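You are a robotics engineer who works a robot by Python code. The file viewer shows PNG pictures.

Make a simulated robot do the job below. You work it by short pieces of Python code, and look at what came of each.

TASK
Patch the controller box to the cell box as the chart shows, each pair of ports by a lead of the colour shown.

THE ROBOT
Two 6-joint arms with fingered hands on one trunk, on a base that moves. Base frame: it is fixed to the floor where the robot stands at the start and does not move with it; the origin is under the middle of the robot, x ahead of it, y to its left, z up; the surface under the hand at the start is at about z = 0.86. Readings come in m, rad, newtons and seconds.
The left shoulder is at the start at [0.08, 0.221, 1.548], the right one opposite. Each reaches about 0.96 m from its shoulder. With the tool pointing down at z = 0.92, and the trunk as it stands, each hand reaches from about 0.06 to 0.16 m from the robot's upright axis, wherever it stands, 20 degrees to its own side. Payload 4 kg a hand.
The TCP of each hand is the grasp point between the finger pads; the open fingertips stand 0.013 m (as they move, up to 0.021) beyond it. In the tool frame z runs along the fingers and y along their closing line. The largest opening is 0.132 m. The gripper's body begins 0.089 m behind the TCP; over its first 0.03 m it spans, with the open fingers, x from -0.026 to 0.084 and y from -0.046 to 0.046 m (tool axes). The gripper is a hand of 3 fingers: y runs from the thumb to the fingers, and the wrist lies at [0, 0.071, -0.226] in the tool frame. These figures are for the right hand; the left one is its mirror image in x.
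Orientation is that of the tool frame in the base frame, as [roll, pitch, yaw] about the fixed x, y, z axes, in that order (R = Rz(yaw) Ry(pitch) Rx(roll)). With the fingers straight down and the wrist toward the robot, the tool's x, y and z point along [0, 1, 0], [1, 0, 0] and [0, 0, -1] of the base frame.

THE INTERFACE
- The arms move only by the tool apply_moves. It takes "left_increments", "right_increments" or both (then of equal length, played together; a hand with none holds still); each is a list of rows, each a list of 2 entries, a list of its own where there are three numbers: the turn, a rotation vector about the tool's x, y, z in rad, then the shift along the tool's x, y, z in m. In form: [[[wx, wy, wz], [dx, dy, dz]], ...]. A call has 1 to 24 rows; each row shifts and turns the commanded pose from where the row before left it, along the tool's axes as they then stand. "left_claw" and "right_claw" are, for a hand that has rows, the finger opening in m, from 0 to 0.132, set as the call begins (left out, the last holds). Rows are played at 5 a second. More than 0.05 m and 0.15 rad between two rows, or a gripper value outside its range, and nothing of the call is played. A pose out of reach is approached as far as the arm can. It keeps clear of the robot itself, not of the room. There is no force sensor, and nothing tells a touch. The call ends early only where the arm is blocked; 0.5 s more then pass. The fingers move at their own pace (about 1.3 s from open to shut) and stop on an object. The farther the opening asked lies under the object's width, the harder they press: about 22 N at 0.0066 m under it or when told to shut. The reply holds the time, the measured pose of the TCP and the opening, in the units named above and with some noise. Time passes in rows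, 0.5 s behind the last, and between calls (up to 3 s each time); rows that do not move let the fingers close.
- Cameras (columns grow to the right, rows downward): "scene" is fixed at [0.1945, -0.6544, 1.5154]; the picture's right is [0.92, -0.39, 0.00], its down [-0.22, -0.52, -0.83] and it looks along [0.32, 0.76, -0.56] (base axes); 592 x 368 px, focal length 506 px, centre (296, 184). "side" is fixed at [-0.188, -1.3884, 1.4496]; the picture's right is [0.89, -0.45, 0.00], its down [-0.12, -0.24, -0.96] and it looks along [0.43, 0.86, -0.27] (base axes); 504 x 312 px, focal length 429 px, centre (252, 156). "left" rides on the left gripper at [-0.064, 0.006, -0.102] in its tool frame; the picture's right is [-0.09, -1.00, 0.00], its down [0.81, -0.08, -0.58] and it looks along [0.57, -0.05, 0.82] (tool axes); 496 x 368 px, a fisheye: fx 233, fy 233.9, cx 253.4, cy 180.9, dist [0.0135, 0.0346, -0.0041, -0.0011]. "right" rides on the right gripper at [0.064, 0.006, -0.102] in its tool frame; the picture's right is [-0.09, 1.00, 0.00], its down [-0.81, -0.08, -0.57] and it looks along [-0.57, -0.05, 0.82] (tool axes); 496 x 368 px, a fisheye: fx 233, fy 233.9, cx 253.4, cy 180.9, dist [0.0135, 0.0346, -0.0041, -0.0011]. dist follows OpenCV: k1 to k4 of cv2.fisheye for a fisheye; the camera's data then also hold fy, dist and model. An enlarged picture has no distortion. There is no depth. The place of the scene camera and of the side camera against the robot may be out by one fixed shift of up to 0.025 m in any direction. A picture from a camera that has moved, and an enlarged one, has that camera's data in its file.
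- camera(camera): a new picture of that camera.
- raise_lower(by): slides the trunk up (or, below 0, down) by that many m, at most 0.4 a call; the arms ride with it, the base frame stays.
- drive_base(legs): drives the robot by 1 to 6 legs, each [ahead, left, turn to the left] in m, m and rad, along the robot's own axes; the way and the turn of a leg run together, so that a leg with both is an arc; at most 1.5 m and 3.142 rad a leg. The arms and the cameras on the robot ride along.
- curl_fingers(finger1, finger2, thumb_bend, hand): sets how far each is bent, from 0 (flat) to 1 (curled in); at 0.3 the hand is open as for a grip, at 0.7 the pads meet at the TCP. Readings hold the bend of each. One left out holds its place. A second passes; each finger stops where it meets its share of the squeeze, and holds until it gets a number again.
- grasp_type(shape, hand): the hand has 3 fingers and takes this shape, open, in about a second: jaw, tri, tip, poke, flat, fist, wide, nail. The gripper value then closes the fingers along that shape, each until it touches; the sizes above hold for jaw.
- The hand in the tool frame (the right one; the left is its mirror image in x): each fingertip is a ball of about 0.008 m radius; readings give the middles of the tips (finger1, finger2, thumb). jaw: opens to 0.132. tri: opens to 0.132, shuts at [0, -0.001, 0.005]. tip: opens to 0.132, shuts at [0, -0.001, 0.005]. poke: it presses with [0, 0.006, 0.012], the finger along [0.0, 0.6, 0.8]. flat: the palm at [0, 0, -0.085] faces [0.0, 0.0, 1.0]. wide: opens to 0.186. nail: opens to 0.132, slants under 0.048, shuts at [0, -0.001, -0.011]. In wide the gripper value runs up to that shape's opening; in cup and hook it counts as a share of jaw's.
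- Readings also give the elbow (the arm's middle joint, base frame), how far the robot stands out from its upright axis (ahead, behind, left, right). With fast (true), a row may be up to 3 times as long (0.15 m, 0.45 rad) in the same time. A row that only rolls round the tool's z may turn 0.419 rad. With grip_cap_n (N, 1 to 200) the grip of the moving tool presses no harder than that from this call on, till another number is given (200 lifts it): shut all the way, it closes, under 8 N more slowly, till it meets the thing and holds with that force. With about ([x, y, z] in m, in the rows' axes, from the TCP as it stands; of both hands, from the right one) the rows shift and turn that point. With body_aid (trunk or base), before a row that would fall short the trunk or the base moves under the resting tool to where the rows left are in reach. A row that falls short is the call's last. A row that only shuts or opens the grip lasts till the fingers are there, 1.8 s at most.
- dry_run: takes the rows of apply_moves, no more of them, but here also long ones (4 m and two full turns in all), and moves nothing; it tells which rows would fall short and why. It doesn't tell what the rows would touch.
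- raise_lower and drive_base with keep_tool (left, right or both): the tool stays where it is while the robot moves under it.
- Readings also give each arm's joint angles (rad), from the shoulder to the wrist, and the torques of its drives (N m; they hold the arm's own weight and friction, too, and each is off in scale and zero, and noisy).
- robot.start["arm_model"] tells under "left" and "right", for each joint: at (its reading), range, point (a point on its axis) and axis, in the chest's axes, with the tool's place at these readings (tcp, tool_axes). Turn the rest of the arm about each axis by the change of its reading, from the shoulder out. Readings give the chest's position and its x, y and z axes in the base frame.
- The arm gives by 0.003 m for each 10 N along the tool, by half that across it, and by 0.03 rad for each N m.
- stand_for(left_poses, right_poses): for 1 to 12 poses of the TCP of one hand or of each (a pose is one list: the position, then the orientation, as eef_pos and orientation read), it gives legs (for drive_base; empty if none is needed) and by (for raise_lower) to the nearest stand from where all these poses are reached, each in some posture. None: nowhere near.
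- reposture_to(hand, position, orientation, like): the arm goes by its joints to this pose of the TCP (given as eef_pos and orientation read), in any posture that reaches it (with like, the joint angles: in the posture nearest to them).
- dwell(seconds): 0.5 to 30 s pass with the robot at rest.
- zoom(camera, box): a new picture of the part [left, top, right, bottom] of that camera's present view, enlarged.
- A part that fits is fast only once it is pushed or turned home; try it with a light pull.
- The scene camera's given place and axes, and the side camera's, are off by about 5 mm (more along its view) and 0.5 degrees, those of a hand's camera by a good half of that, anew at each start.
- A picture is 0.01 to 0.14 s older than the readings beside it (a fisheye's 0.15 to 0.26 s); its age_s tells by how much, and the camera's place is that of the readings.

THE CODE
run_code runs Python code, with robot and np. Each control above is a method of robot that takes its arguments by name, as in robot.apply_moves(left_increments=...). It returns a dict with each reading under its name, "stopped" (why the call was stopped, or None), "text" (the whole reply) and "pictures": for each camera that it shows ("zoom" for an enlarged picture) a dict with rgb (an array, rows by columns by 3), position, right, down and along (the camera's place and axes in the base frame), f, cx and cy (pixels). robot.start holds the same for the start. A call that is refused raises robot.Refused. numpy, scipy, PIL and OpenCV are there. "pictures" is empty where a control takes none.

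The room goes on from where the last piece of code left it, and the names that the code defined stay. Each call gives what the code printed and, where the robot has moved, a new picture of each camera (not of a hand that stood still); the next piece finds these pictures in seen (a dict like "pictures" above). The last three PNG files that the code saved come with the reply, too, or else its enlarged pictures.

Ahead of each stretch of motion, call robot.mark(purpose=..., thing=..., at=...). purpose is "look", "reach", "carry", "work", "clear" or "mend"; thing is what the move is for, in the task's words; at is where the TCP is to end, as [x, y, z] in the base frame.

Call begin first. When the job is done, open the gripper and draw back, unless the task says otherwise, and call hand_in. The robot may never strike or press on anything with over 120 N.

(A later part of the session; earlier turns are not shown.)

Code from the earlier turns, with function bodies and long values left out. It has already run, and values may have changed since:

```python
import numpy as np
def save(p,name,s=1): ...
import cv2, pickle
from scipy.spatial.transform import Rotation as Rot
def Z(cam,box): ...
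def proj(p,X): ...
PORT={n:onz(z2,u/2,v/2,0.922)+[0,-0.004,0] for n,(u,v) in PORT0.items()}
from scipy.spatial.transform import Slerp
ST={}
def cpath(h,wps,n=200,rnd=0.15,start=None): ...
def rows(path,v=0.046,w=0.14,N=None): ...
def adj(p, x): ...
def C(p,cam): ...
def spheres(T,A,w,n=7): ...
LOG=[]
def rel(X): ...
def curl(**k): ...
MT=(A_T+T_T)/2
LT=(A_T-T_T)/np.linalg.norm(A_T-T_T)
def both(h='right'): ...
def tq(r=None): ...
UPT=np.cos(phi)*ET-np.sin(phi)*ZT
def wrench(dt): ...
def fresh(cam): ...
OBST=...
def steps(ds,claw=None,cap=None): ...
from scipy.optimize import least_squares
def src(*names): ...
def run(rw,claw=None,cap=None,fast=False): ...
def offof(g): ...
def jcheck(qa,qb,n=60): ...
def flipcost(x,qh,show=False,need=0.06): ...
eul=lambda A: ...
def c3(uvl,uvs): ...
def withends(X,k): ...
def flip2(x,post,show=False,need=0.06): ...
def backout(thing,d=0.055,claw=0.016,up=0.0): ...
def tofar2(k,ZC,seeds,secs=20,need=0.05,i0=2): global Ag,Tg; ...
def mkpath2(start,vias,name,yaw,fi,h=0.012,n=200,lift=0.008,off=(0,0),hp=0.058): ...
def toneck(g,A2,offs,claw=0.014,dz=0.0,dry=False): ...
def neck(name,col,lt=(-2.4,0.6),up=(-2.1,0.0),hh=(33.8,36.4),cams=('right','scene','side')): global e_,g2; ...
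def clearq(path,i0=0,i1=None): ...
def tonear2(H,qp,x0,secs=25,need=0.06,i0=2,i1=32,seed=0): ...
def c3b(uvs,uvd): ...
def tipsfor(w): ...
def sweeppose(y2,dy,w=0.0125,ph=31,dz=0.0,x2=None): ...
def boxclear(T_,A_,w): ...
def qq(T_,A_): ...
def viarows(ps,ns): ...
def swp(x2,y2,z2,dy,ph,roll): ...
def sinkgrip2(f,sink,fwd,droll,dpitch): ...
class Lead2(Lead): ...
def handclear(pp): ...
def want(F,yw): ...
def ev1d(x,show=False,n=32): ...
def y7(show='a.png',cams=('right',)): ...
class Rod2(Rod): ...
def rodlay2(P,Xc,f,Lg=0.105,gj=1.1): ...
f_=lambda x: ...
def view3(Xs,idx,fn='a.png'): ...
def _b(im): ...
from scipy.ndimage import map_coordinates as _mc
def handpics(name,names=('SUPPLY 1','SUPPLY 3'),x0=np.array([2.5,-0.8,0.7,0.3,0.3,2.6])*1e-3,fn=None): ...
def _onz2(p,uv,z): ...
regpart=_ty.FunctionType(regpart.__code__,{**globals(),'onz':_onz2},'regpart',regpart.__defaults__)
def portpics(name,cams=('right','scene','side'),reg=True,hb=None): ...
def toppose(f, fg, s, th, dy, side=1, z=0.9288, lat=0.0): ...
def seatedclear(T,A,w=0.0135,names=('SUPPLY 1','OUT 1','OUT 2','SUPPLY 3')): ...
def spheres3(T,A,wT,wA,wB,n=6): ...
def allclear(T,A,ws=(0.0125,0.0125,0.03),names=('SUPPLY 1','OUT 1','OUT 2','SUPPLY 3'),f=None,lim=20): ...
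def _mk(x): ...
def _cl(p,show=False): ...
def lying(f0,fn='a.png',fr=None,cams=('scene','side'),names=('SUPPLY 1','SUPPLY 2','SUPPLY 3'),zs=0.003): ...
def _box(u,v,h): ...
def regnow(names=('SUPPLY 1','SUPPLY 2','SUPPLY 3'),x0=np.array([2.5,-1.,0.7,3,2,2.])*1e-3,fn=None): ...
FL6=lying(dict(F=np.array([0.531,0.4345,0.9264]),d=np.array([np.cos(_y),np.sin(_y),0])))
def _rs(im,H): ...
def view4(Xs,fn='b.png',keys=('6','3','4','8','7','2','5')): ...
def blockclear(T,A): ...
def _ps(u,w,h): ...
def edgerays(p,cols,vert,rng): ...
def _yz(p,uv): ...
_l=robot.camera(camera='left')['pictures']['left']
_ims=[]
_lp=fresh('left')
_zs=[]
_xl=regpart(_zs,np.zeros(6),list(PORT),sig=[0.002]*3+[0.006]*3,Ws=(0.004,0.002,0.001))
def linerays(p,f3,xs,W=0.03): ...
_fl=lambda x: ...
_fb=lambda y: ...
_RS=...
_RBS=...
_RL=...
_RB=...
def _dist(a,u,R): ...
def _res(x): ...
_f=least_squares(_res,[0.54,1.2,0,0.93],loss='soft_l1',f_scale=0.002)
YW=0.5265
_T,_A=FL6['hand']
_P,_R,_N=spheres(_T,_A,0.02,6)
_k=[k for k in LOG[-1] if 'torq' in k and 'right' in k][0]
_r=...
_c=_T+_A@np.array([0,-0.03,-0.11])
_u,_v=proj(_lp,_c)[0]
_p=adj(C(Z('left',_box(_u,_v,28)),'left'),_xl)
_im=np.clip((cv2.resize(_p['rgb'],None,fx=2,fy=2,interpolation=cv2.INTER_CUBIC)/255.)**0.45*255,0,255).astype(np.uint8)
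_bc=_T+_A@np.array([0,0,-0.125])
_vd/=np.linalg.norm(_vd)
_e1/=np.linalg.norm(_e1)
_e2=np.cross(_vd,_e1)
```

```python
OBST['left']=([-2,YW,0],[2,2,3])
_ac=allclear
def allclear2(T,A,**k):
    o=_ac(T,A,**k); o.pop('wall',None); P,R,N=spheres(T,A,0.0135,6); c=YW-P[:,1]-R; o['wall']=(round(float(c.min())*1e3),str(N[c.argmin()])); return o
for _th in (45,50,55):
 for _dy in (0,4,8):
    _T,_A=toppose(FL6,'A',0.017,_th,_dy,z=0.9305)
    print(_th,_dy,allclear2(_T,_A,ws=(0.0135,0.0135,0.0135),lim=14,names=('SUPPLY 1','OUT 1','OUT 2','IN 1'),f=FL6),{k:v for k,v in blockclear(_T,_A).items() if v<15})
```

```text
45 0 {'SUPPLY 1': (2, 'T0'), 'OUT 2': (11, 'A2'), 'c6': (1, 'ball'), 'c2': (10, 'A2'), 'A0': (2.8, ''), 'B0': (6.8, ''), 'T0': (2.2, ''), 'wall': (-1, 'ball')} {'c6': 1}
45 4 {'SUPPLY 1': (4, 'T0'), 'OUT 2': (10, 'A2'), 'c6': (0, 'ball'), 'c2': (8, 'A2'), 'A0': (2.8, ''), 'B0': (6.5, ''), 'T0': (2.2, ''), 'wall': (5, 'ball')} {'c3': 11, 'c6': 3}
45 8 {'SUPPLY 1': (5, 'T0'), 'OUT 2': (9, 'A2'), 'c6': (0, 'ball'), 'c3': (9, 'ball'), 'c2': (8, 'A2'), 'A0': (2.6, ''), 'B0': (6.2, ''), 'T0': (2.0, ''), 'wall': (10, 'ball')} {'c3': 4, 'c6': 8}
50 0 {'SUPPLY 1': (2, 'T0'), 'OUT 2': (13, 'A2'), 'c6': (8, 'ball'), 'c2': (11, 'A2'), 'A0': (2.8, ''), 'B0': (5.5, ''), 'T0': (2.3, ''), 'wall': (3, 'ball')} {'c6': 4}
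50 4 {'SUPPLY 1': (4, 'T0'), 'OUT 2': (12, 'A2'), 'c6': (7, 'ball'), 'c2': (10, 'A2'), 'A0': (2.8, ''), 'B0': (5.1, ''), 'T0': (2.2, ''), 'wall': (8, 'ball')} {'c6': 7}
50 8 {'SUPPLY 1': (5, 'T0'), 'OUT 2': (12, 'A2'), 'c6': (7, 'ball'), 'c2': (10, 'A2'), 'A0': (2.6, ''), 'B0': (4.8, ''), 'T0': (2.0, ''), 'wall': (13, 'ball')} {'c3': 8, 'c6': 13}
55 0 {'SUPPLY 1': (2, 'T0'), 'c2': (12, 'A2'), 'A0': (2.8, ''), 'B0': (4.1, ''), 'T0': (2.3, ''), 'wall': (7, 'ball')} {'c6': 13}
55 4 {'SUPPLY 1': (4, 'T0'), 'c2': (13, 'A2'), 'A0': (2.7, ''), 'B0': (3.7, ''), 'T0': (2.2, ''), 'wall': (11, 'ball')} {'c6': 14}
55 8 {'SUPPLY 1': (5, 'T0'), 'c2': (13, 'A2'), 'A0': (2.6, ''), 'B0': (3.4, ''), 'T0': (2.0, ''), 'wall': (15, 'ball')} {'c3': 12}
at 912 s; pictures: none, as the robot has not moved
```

```python
_hr=np.array([0.1,-3.3,-0.8])*1e-3
_Tg,_Ag=toppose(FL6,'A',0.017,52,4,z=0.9305); _T0,_A0=both(); _sl=Slerp([0,1],Rot.from_matrix([_A0,_Ag]))
_m0=_T0+_hr+_A0@MT; _m1=_Tg+_Ag@MT
def _ps(u,w,h,y=0): a=_sl(u).as_matrix(); return (_m0+w*(_m1-_m0)+[0,y,h]-a@MT-_hr,a)
p=cpath('right',[_ps(0.15,0.15,0.009,-0.002),_ps(0.7,0.65,0.016,-0.001),_ps(1,0.97,0.013),_ps(1,1,0.008)],start=(_T0,_A0),n=60)
for _i in range(0,60,8):
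    _t,_a=p[_i]; print(_i,_t.round(3),allclear2(_t+_hr,_a,ws=(0.0135,0.0135,0.0135) if _i>7 else (0.02,0.02,0.034),lim=6,names=('SUPPLY 1','OUT 1','OUT 2','IN 1'),f=FL6))
_rw=rows(p,v=0.011,w=0.09); _d=robot.dry_run(right_increments=_rw); assert 'every row is in reach' in _d['text']; print(len(_rw))
robot.mark(purpose='mend',thing='red plug that fell out of SUPPLY 2',at=(_Tg-_hr).tolist())
run(_rw,claw=0.0135,cap=10)
FL7=lying(FL6)
```

```text
0 [0.497 0.453 0.939] {'wall': (0, 'ball')}
8 [0.5   0.45  0.947] {'T0': (5.3, ''), 'wall': (2, 'ball')}
16 [0.502 0.449 0.949] {'wall': (2, 'ball')}
24 [0.505 0.449 0.951] {'wall': (3, 'ball')}
32 [0.508 0.448 0.953] {'wall': (4, 'ball')}
40 [0.51  0.448 0.955] {'wall': (5, 'ball')}
48 [0.514 0.447 0.953] {'wall': (6, 'ball')}
56 [0.517 0.446 0.952] {'SUPPLY 1': (5, 'T0'), 'wall': (8, 'ball')}
8
pts {'SUPPLY 1': 30, 'SUPPLY 2': 25, 'SUPPLY 3': 36} x [  2.6  -2.4  -0.5 -11.    5.2   2.9] inl 85 91
plug [0.5315 0.4347 0.9279] yaw -24.5 dz 0.055 [(40, 50), (19, 40), (12, 45)] pinch s 16.0 lat 1.1 up 12.4 tips z [0.9531 0.9405 0.9385] hand-read [ 0.7 -2.7  1. ]
at 914 s; pictures: scene, right, side, a.png
```

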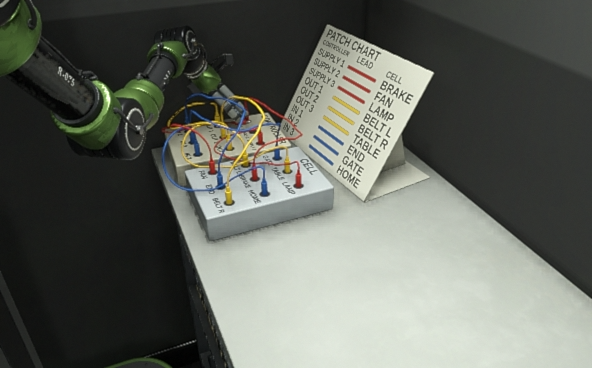

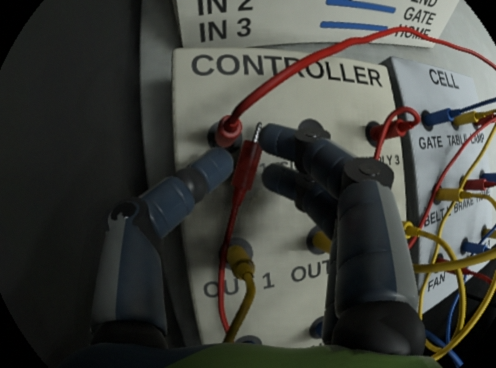

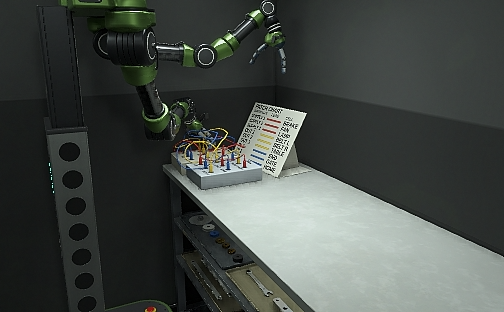

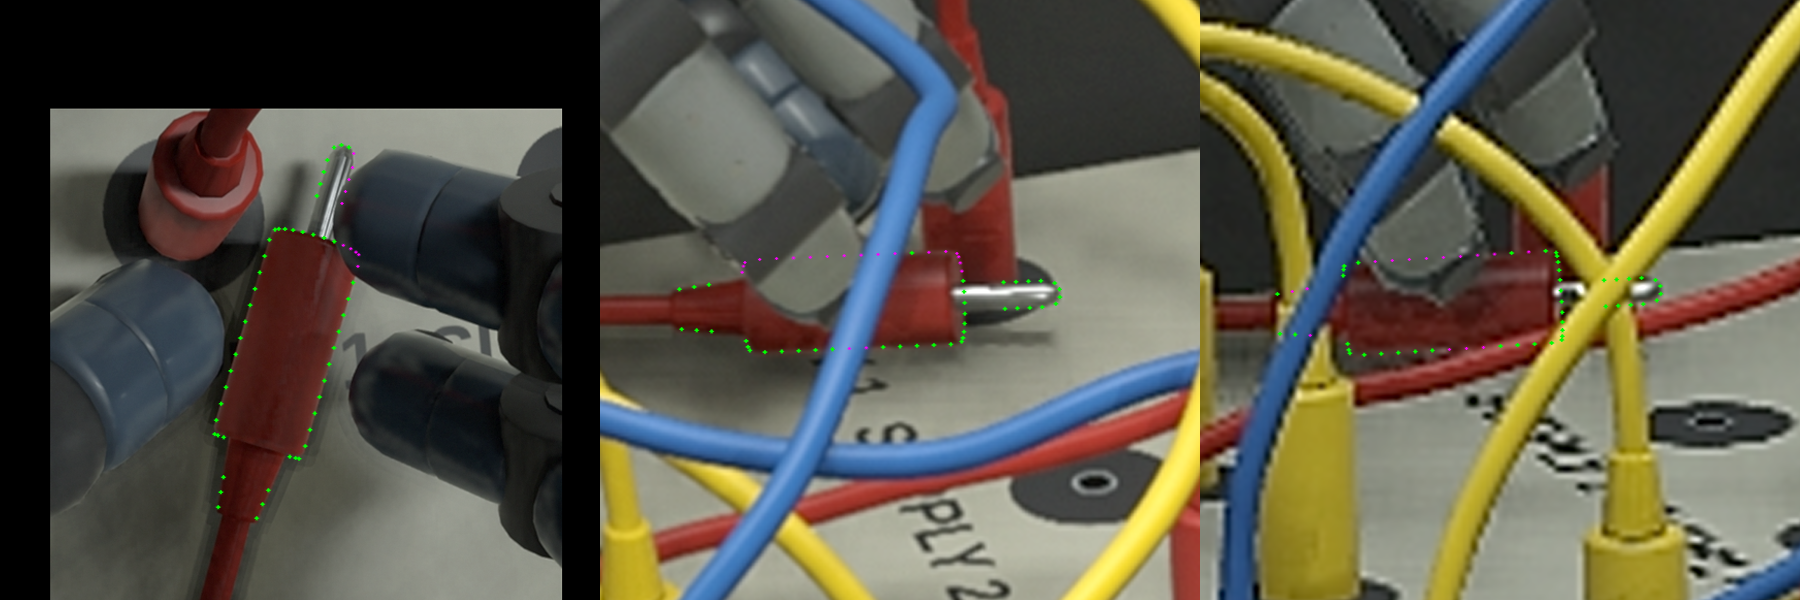

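```python
_dh=FL7['d']*[1,1,0]; _dh/=np.linalg.norm(_dh); _n=np.cross([0,0,1],_dh); _T0,_A0=both(); _m0=_T0+_A0@MT
_R=Rot.from_rotvec(_dh*np.radians(2.5)).as_matrix(); print('finger side moves',(_R@(_A0@LT)-_A0@LT).round(3))
_A2=_R@_A0; _m1=_m0-0.0010*_n-0.0005*_dh-[0,0,0.0088]
t0=tq(); run(rows(cpath('right',[(_m1+[0,0,0.004]-_A2@MT,_A2),(_m1-_A2@MT,_A2)],start=(_T0,_A0)),N=4)); print('force',wrench(tq()-t0).round(1),rel(ST['right_fingertips'])[1:].round(1).tolist())
FL8=lying(FL7)
```

```text
finger side moves [ 0.001  0.001 -0.044]
force [0.8 0.9 0.7] [[0.1, 16.7, 1.6], [-0.3, -16.6, -1.0]]
pts {'SUPPLY 1': 33, 'SUPPLY 2': 35, 'SUPPLY 3': 36} x [ 1.3 -3.1 -0.6 -8.6 13.3  4.1] inl 100 104
plug [0.5315 0.4348 0.9279] yaw -24.5 dz 0.054 [(39, 49), (10, 28), (14, 40)] pinch s 16.4 lat -0.2 up 5.5 tips z [0.9459 0.9329 0.9321] hand-read [ 1.9 -3.2  0.7]
at 916 s; pictures: scene, right, side, a.png
```

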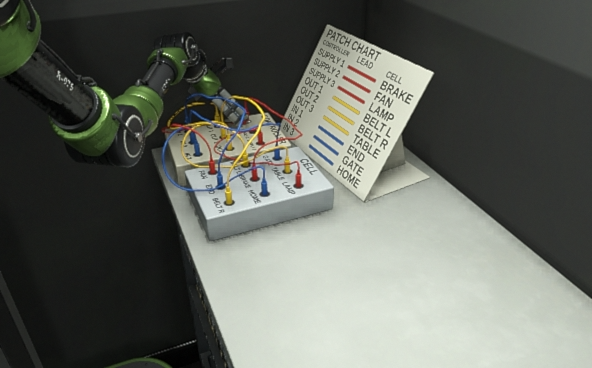

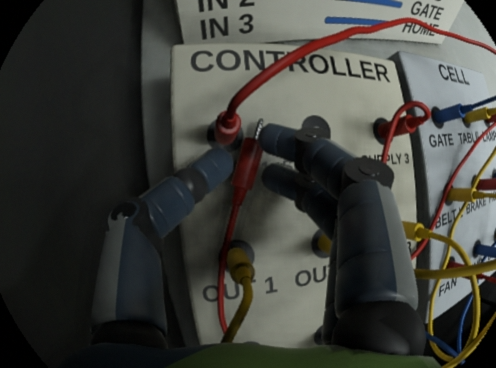

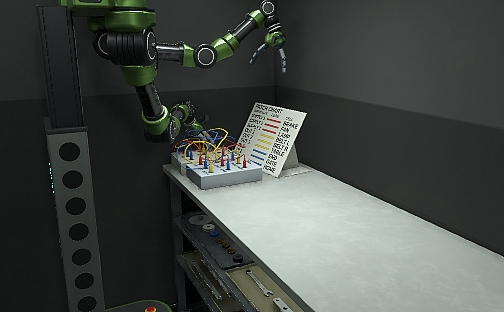

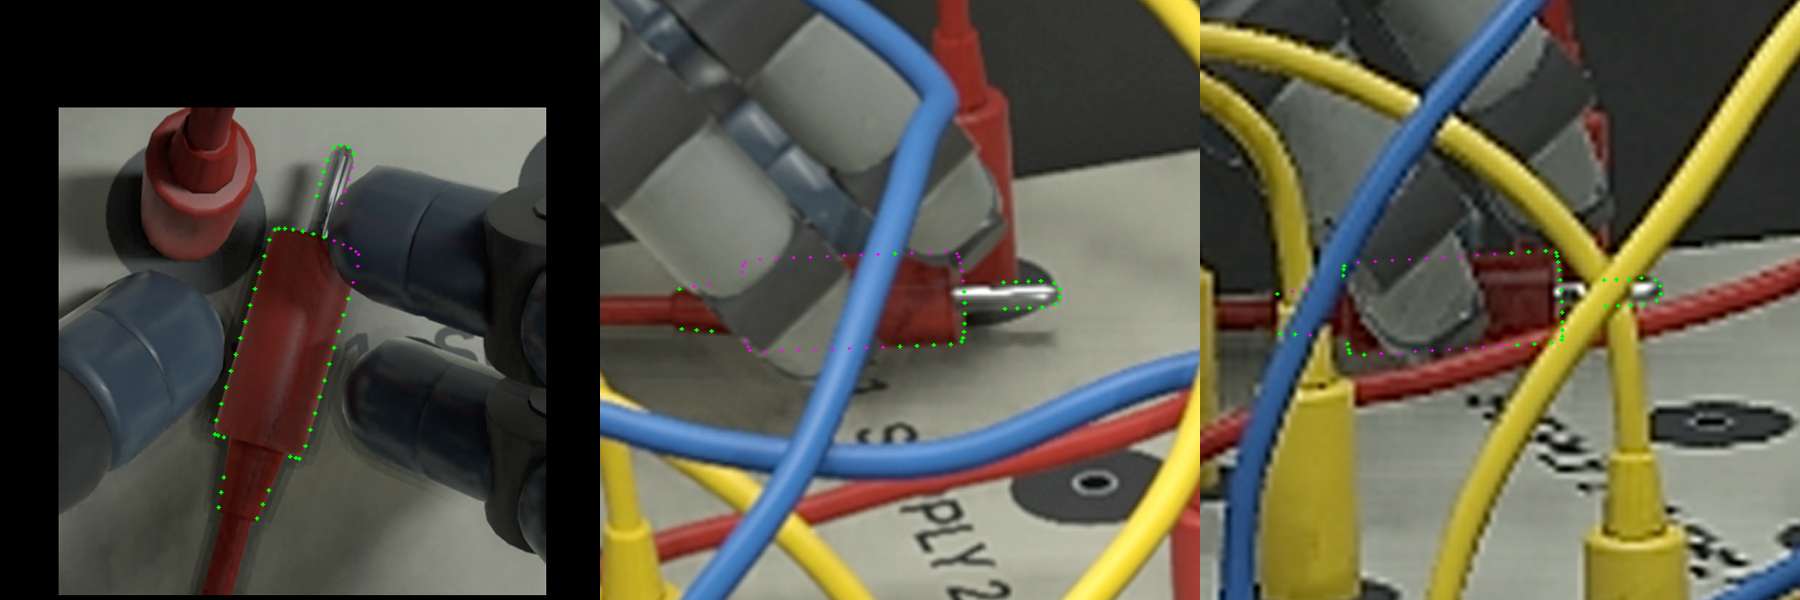

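```python
t0=tq(); steps([(0,0,-1.5),(0,0,-1.2)]); print('force',wrench(tq()-t0).round(1),rel(ST['right_fingertips'])[1:].round(1).tolist())
FL8=lying(FL8)
```

```text
force [0.3 0.8 4.7] [[0.1, 16.7, 1.6], [-0.7, -15.7, 0.4]]
pts {'SUPPLY 1': 33, 'SUPPLY 2': 37, 'SUPPLY 3': 35} x [ 2.1 -2.8  0.7 -9.6  9.3  4.1] inl 102 105
plug [0.5314 0.4349 0.9278] yaw -24.7 dz 0.039 [(34, 46), (11, 24), (13, 33)] pinch s 16.3 lat 0.8 up 3.1 tips z [0.9428 0.9297 0.9307] hand-read [ 1.4 -3.3 -1. ]
at 917 s; pictures: scene, side, a.png
```

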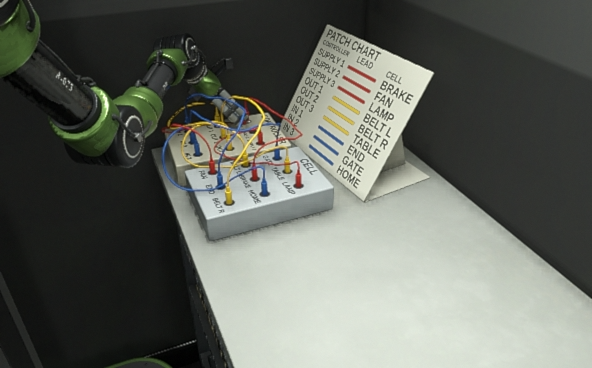

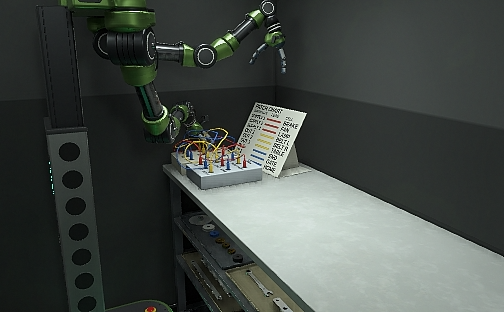

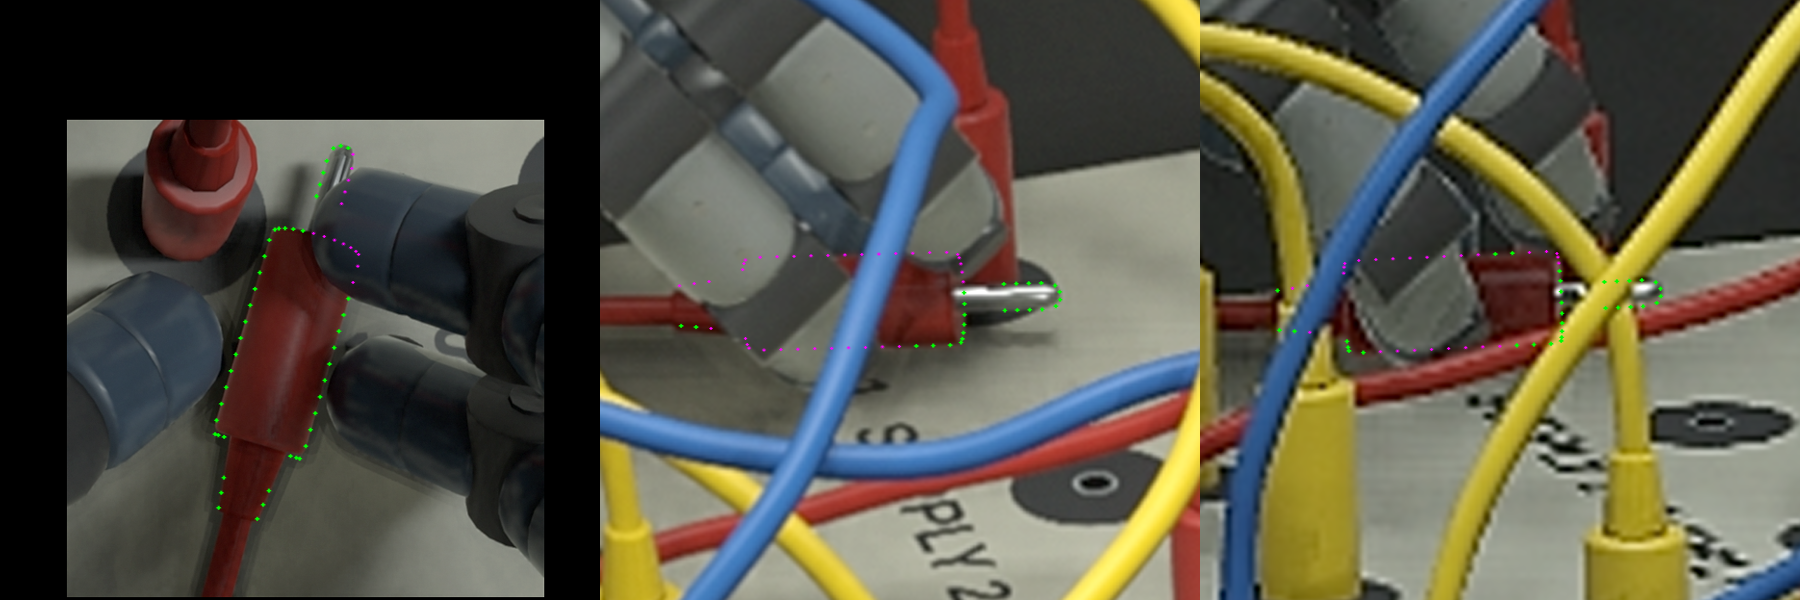

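```python
curl(finger2=0.705,thumb_bend=0.69)
steps([(0,0,z) for z in (1.3,0.9,0.9,1.1,2,3,4)]); print('force',wrench(tq()-t0).round(1),ST['right_bend'],rel(ST['right_fingertips']).round(1).tolist())
FL9=lying(dict(F=FL8['F']+[0,0,0.010],d=FL8['d']),zs=0.05)
Th,Ah=FL9['hand']; f=dict(F=Ah.T@(FL9['F']-Th),d=Ah.T@FL9['d']); print(rel(f['F']),np.degrees([np.arcsin(f['d']@LT),np.arcsin(f['d']@UPT)]))
```

```text
bend [0.66, 0.67, 0.68] tips rel [[9.34, 7.01, 20.48], [1.19, 15.33, 0.05], [0.3, -12.73, 1.28]] w 0.0138
force [ 0.5 -0.3 -2.2] [0.66, 0.67, 0.69] [[9.3, 7.0, 20.5], [1.2, 15.3, 0.0], [0.3, -12.7, 1.3]]
pts {'SUPPLY 1': 27, 'SUPPLY 2': 27, 'SUPPLY 3': 39} x [ 2.7 -3.3  2.1 -7.   5.5  3.4] inl 82 93
plug [0.5307 0.4368 0.9378] yaw -22.4 dz 0.213 [(24, 31), (7, 9), (3, 27)] pinch s 14.1 lat -3.1 up 3.9 tips z [0.9522 0.9372 0.9403] hand-read [ 2.5 -3.7 -1.3]
[14.27 -1.77  6.36] [-0.6383 39.3719]
at 920 s; pictures: scene, right, side, a.png
```

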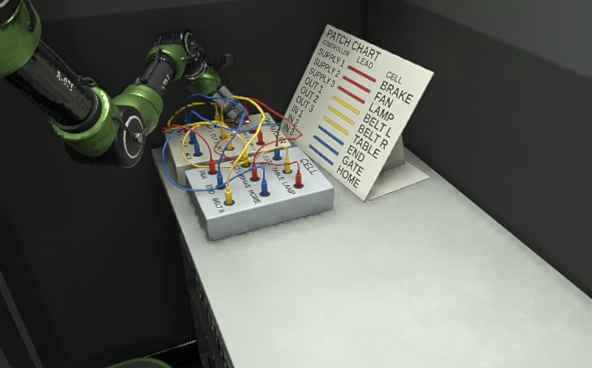

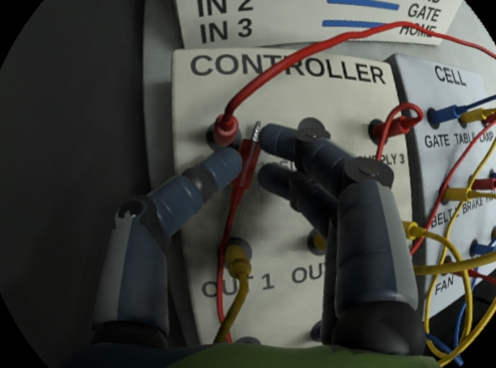

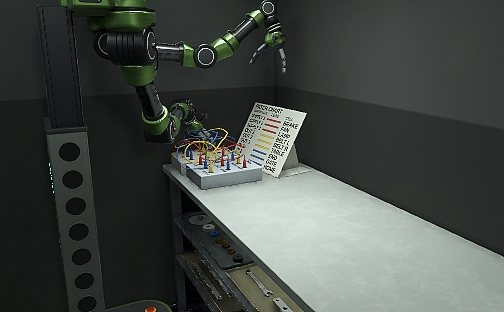

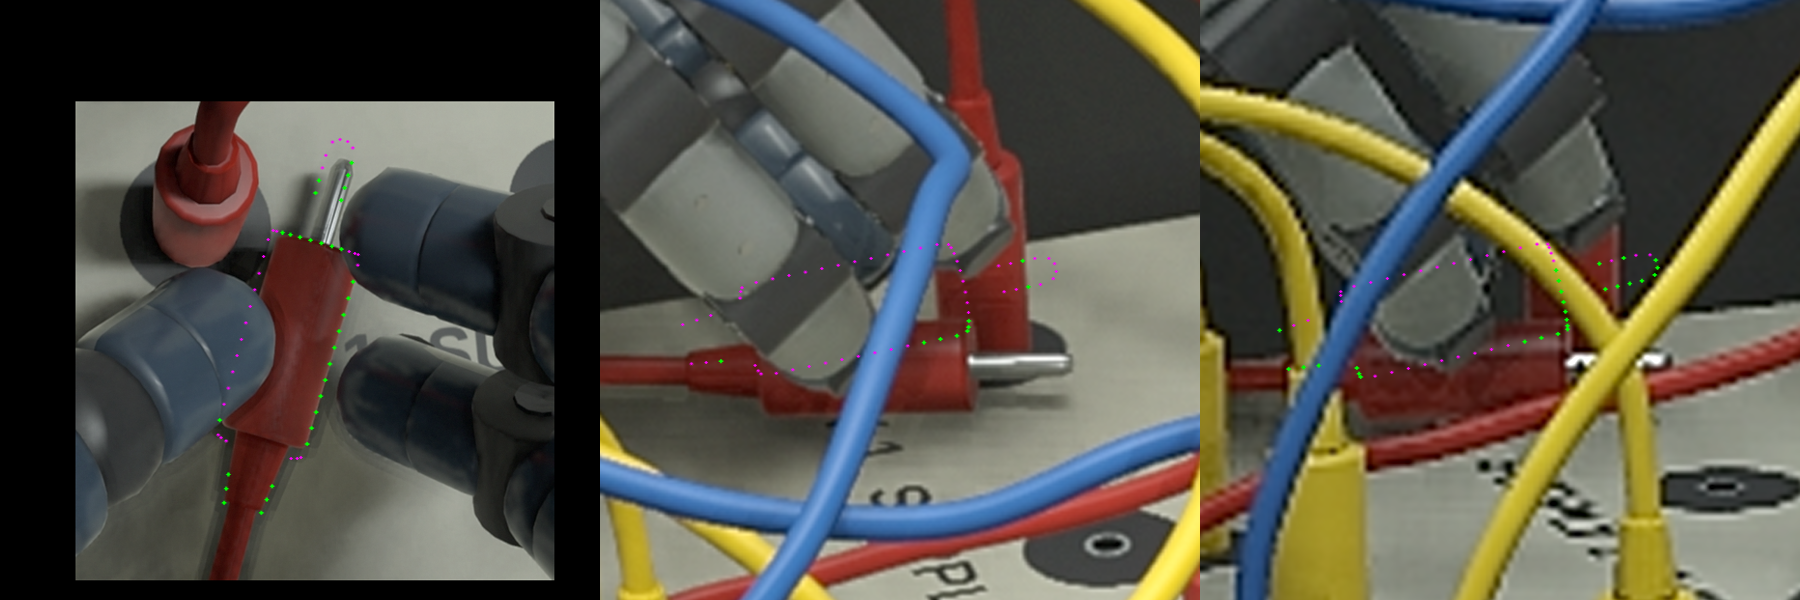

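```python
FL9=lying(FL8,fn=None)
_n=np.cross([0,0,1],_dh)
t0=tq(); steps([(0,0,-1),(-0.4*_n[0],-0.4*_n[1],-3),(-0.5*_n[0],-0.5*_n[1],-4),(0,0,-2.5),(0,0,-1.6)],claw=0.0135,cap=10); print('force',wrench(tq()-t0).round(1),rel(ST['right_fingertips'])[1:].round(1).tolist())
FL9=lying(FL9)
```

```text
pts {'SUPPLY 1': 27, 'SUPPLY 2': 27, 'SUPPLY 3': 40} x [ 2.8 -3.2  2.1 -5.8  4.9  3.4] inl 84 94
plug [0.5315 0.4343 0.9273] yaw -24.8 dz 0.032 [(30, 43), (19, 38), (10, 44)] pinch s 15.8 lat -1.8 up 12.0 tips z [0.9522 0.9372 0.9403] hand-read [ 2.4 -3.7 -1.3]
force [0.4 0.6 4.5] [[0.7, 16.4, 1.1], [-0.6, -16.0, 0.3]]
pts {'SUPPLY 1': 27, 'SUPPLY 2': 36, 'SUPPLY 3': 38} x [ 2.2 -2.3  0.8 -6.1  6.5  2.4] inl 92 101
plug [0.5315 0.4347 0.9274] yaw -24.4 dz 0.032 [(33, 45), (9, 24), (11, 33)] pinch s 16.3 lat -1.4 up 4.1 tips z [0.9441 0.9302 0.9319] hand-read [ 1.7 -3.4 -0.5]
at 921 s; pictures: scene, right, side, a.png
```

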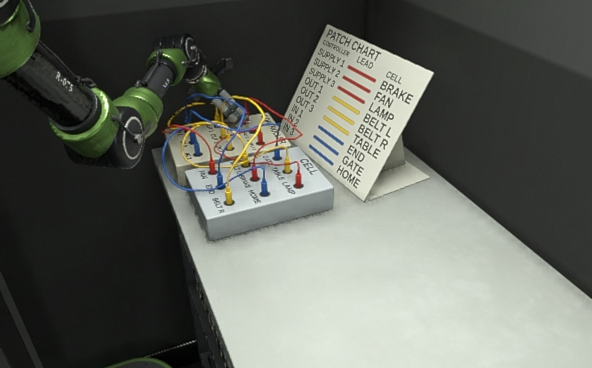

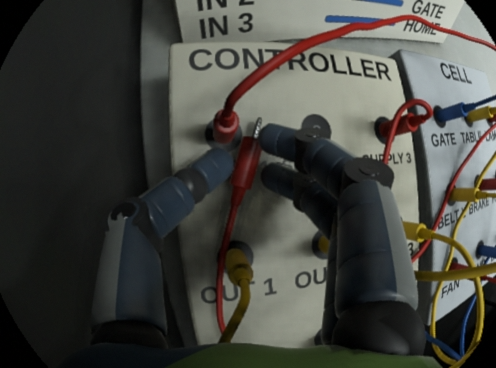

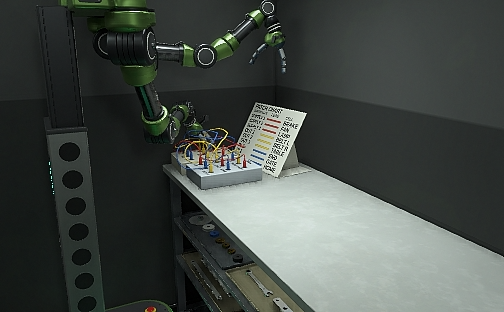

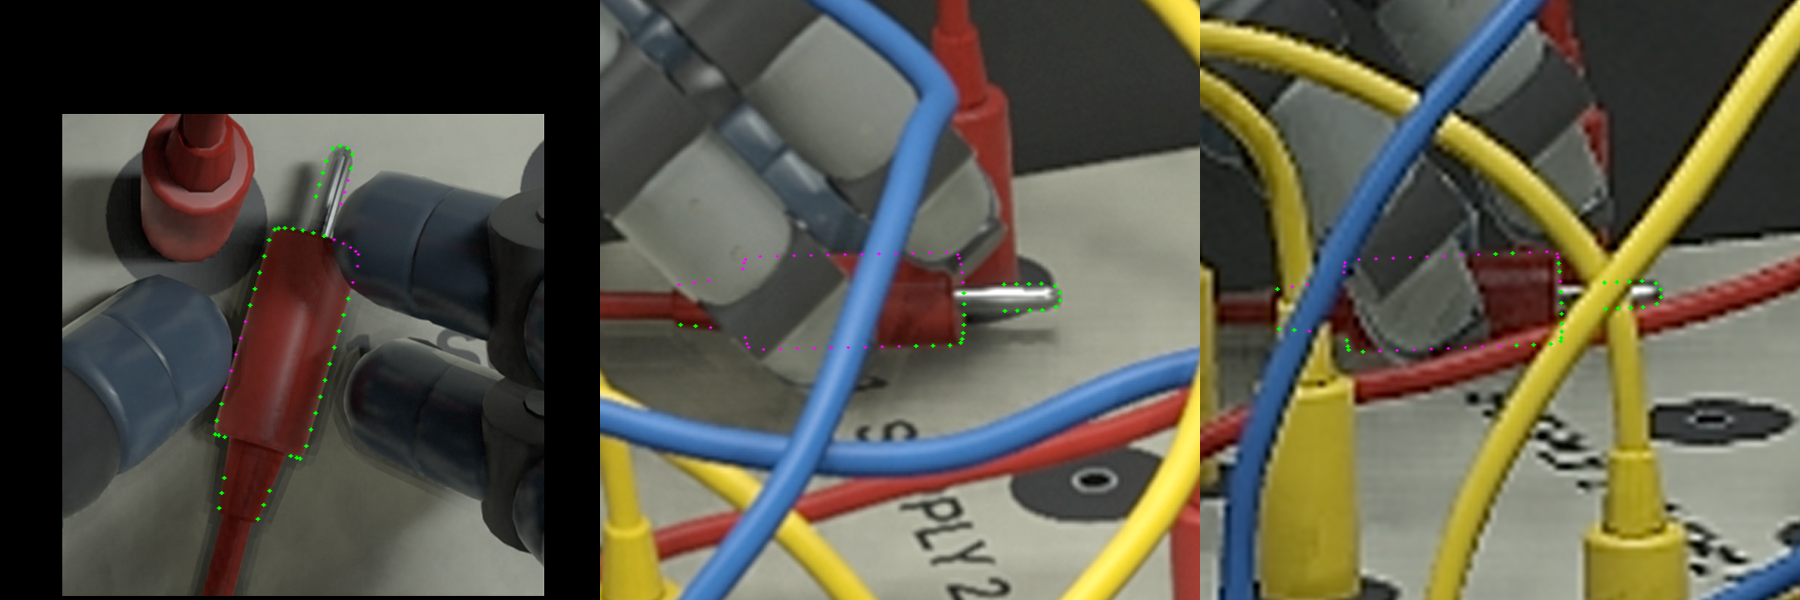

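```python
curl(finger2=0.71,thumb_bend=0.695)
FL9=lying(FL9)
```

```text
bend [0.66, 0.69, 0.67] tips rel [[9.34, 7.01, 20.48], [-0.03, 11.58, -1.76], [-0.74, -15.08, 0.47]] w 0.0159
pts {'SUPPLY 1': 32, 'SUPPLY 2': 35, 'SUPPLY 3': 38} x [ 4.  -3.1  0.7 -6.8  5.2  3.6] inl 85 105
plug [0.5311 0.4332 0.9264] yaw -26.6 dz -0.012 [(27, 37), (12, 25), (11, 37)] pinch s 17.5 lat 0.3 up 3.5 tips z [0.944  0.9282 0.932 ] hand-read [ 1.9 -3.9 -0.4]
at 923 s; pictures: scene, side, a.png
```

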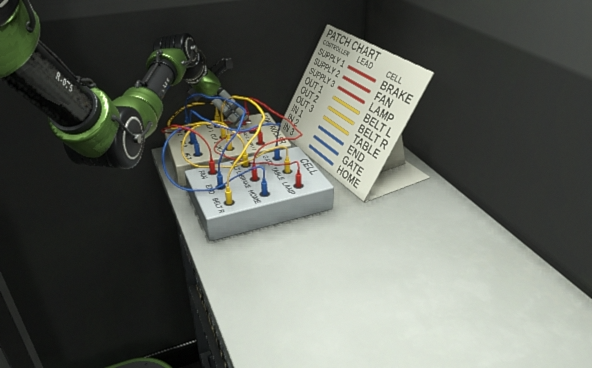

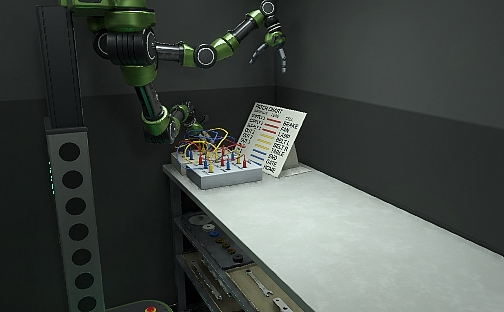

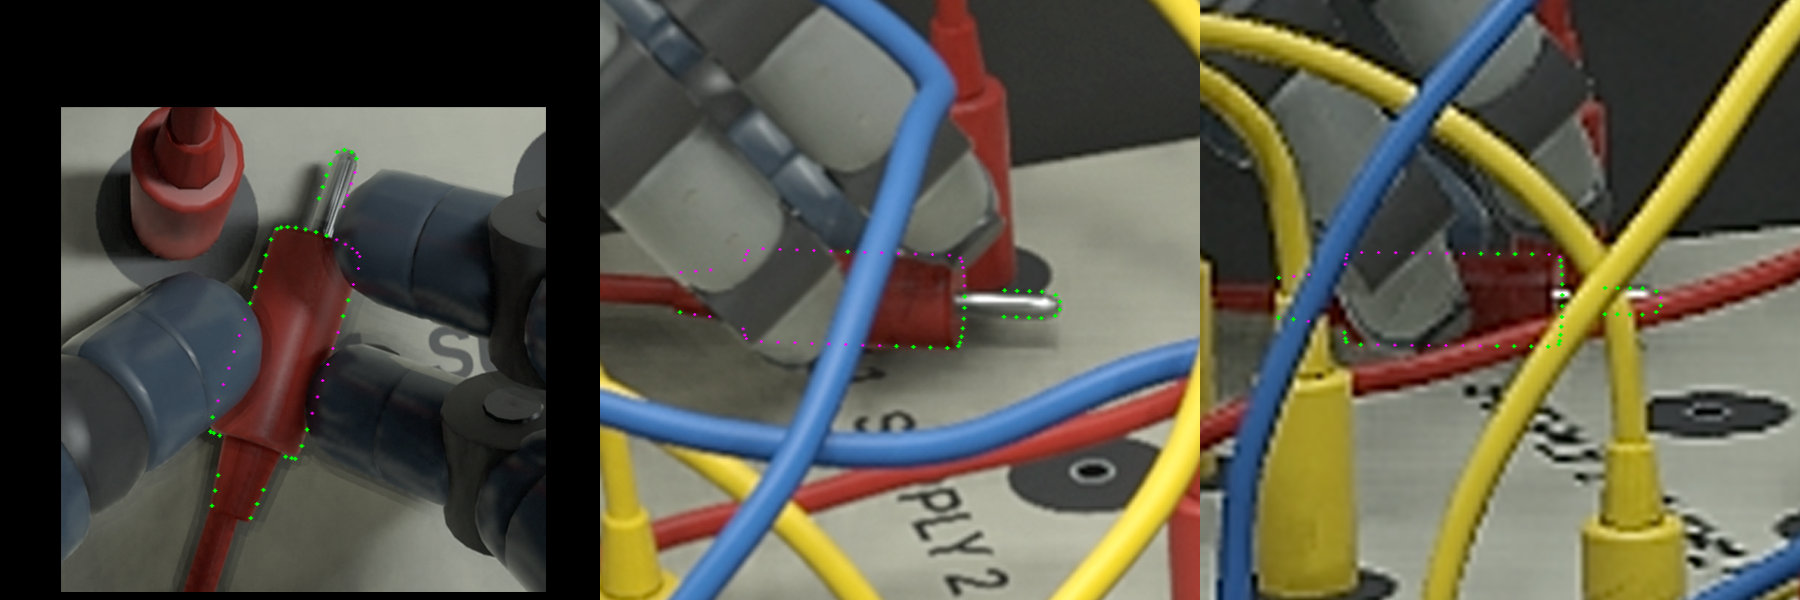

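```python
steps([(0,0,z) for z in (1.3,0.9,0.9,1.1,2,3,4)]); print(ST['right_bend'],rel(ST['right_fingertips']).round(1).tolist())
FL10=lying(dict(F=FL9['F']+[0,0,0.009],d=FL9['d']),zs=0.05)
Th,Ah=FL10['hand']; f=dict(F=Ah.T@(FL10['F']-Th),d=Ah.T@FL10['d']); print(rel(f['F']),np.degrees([np.arcsin(f['d']@LT),np.arcsin(f['d']@UPT)]))
```

```text
[0.66, 0.73, 0.7] [[9.3, 7.0, 20.5], [-3.3, 4.9, -3.3], [1.2, -8.3, 2.4]]
pts {'SUPPLY 1': 22, 'SUPPLY 2': 25, 'SUPPLY 3': 41} x [ 2.  -1.9  1.6  1.4  2.3  1.9] inl 85 88
plug [0.5299 0.4335 0.9301] yaw -29.3 dz 0.093 [(5, 6), (22, 42), (22, 43)] pinch s 16.5 lat 0.4 up 12.7 tips z [0.9548 0.9393 0.9432] hand-read [ 1.5 -2.8 -0.3]
[19.4   1.55 -2.47] [ 6.6494 32.2196]
at 925 s; pictures: scene, right, side, a.png
```

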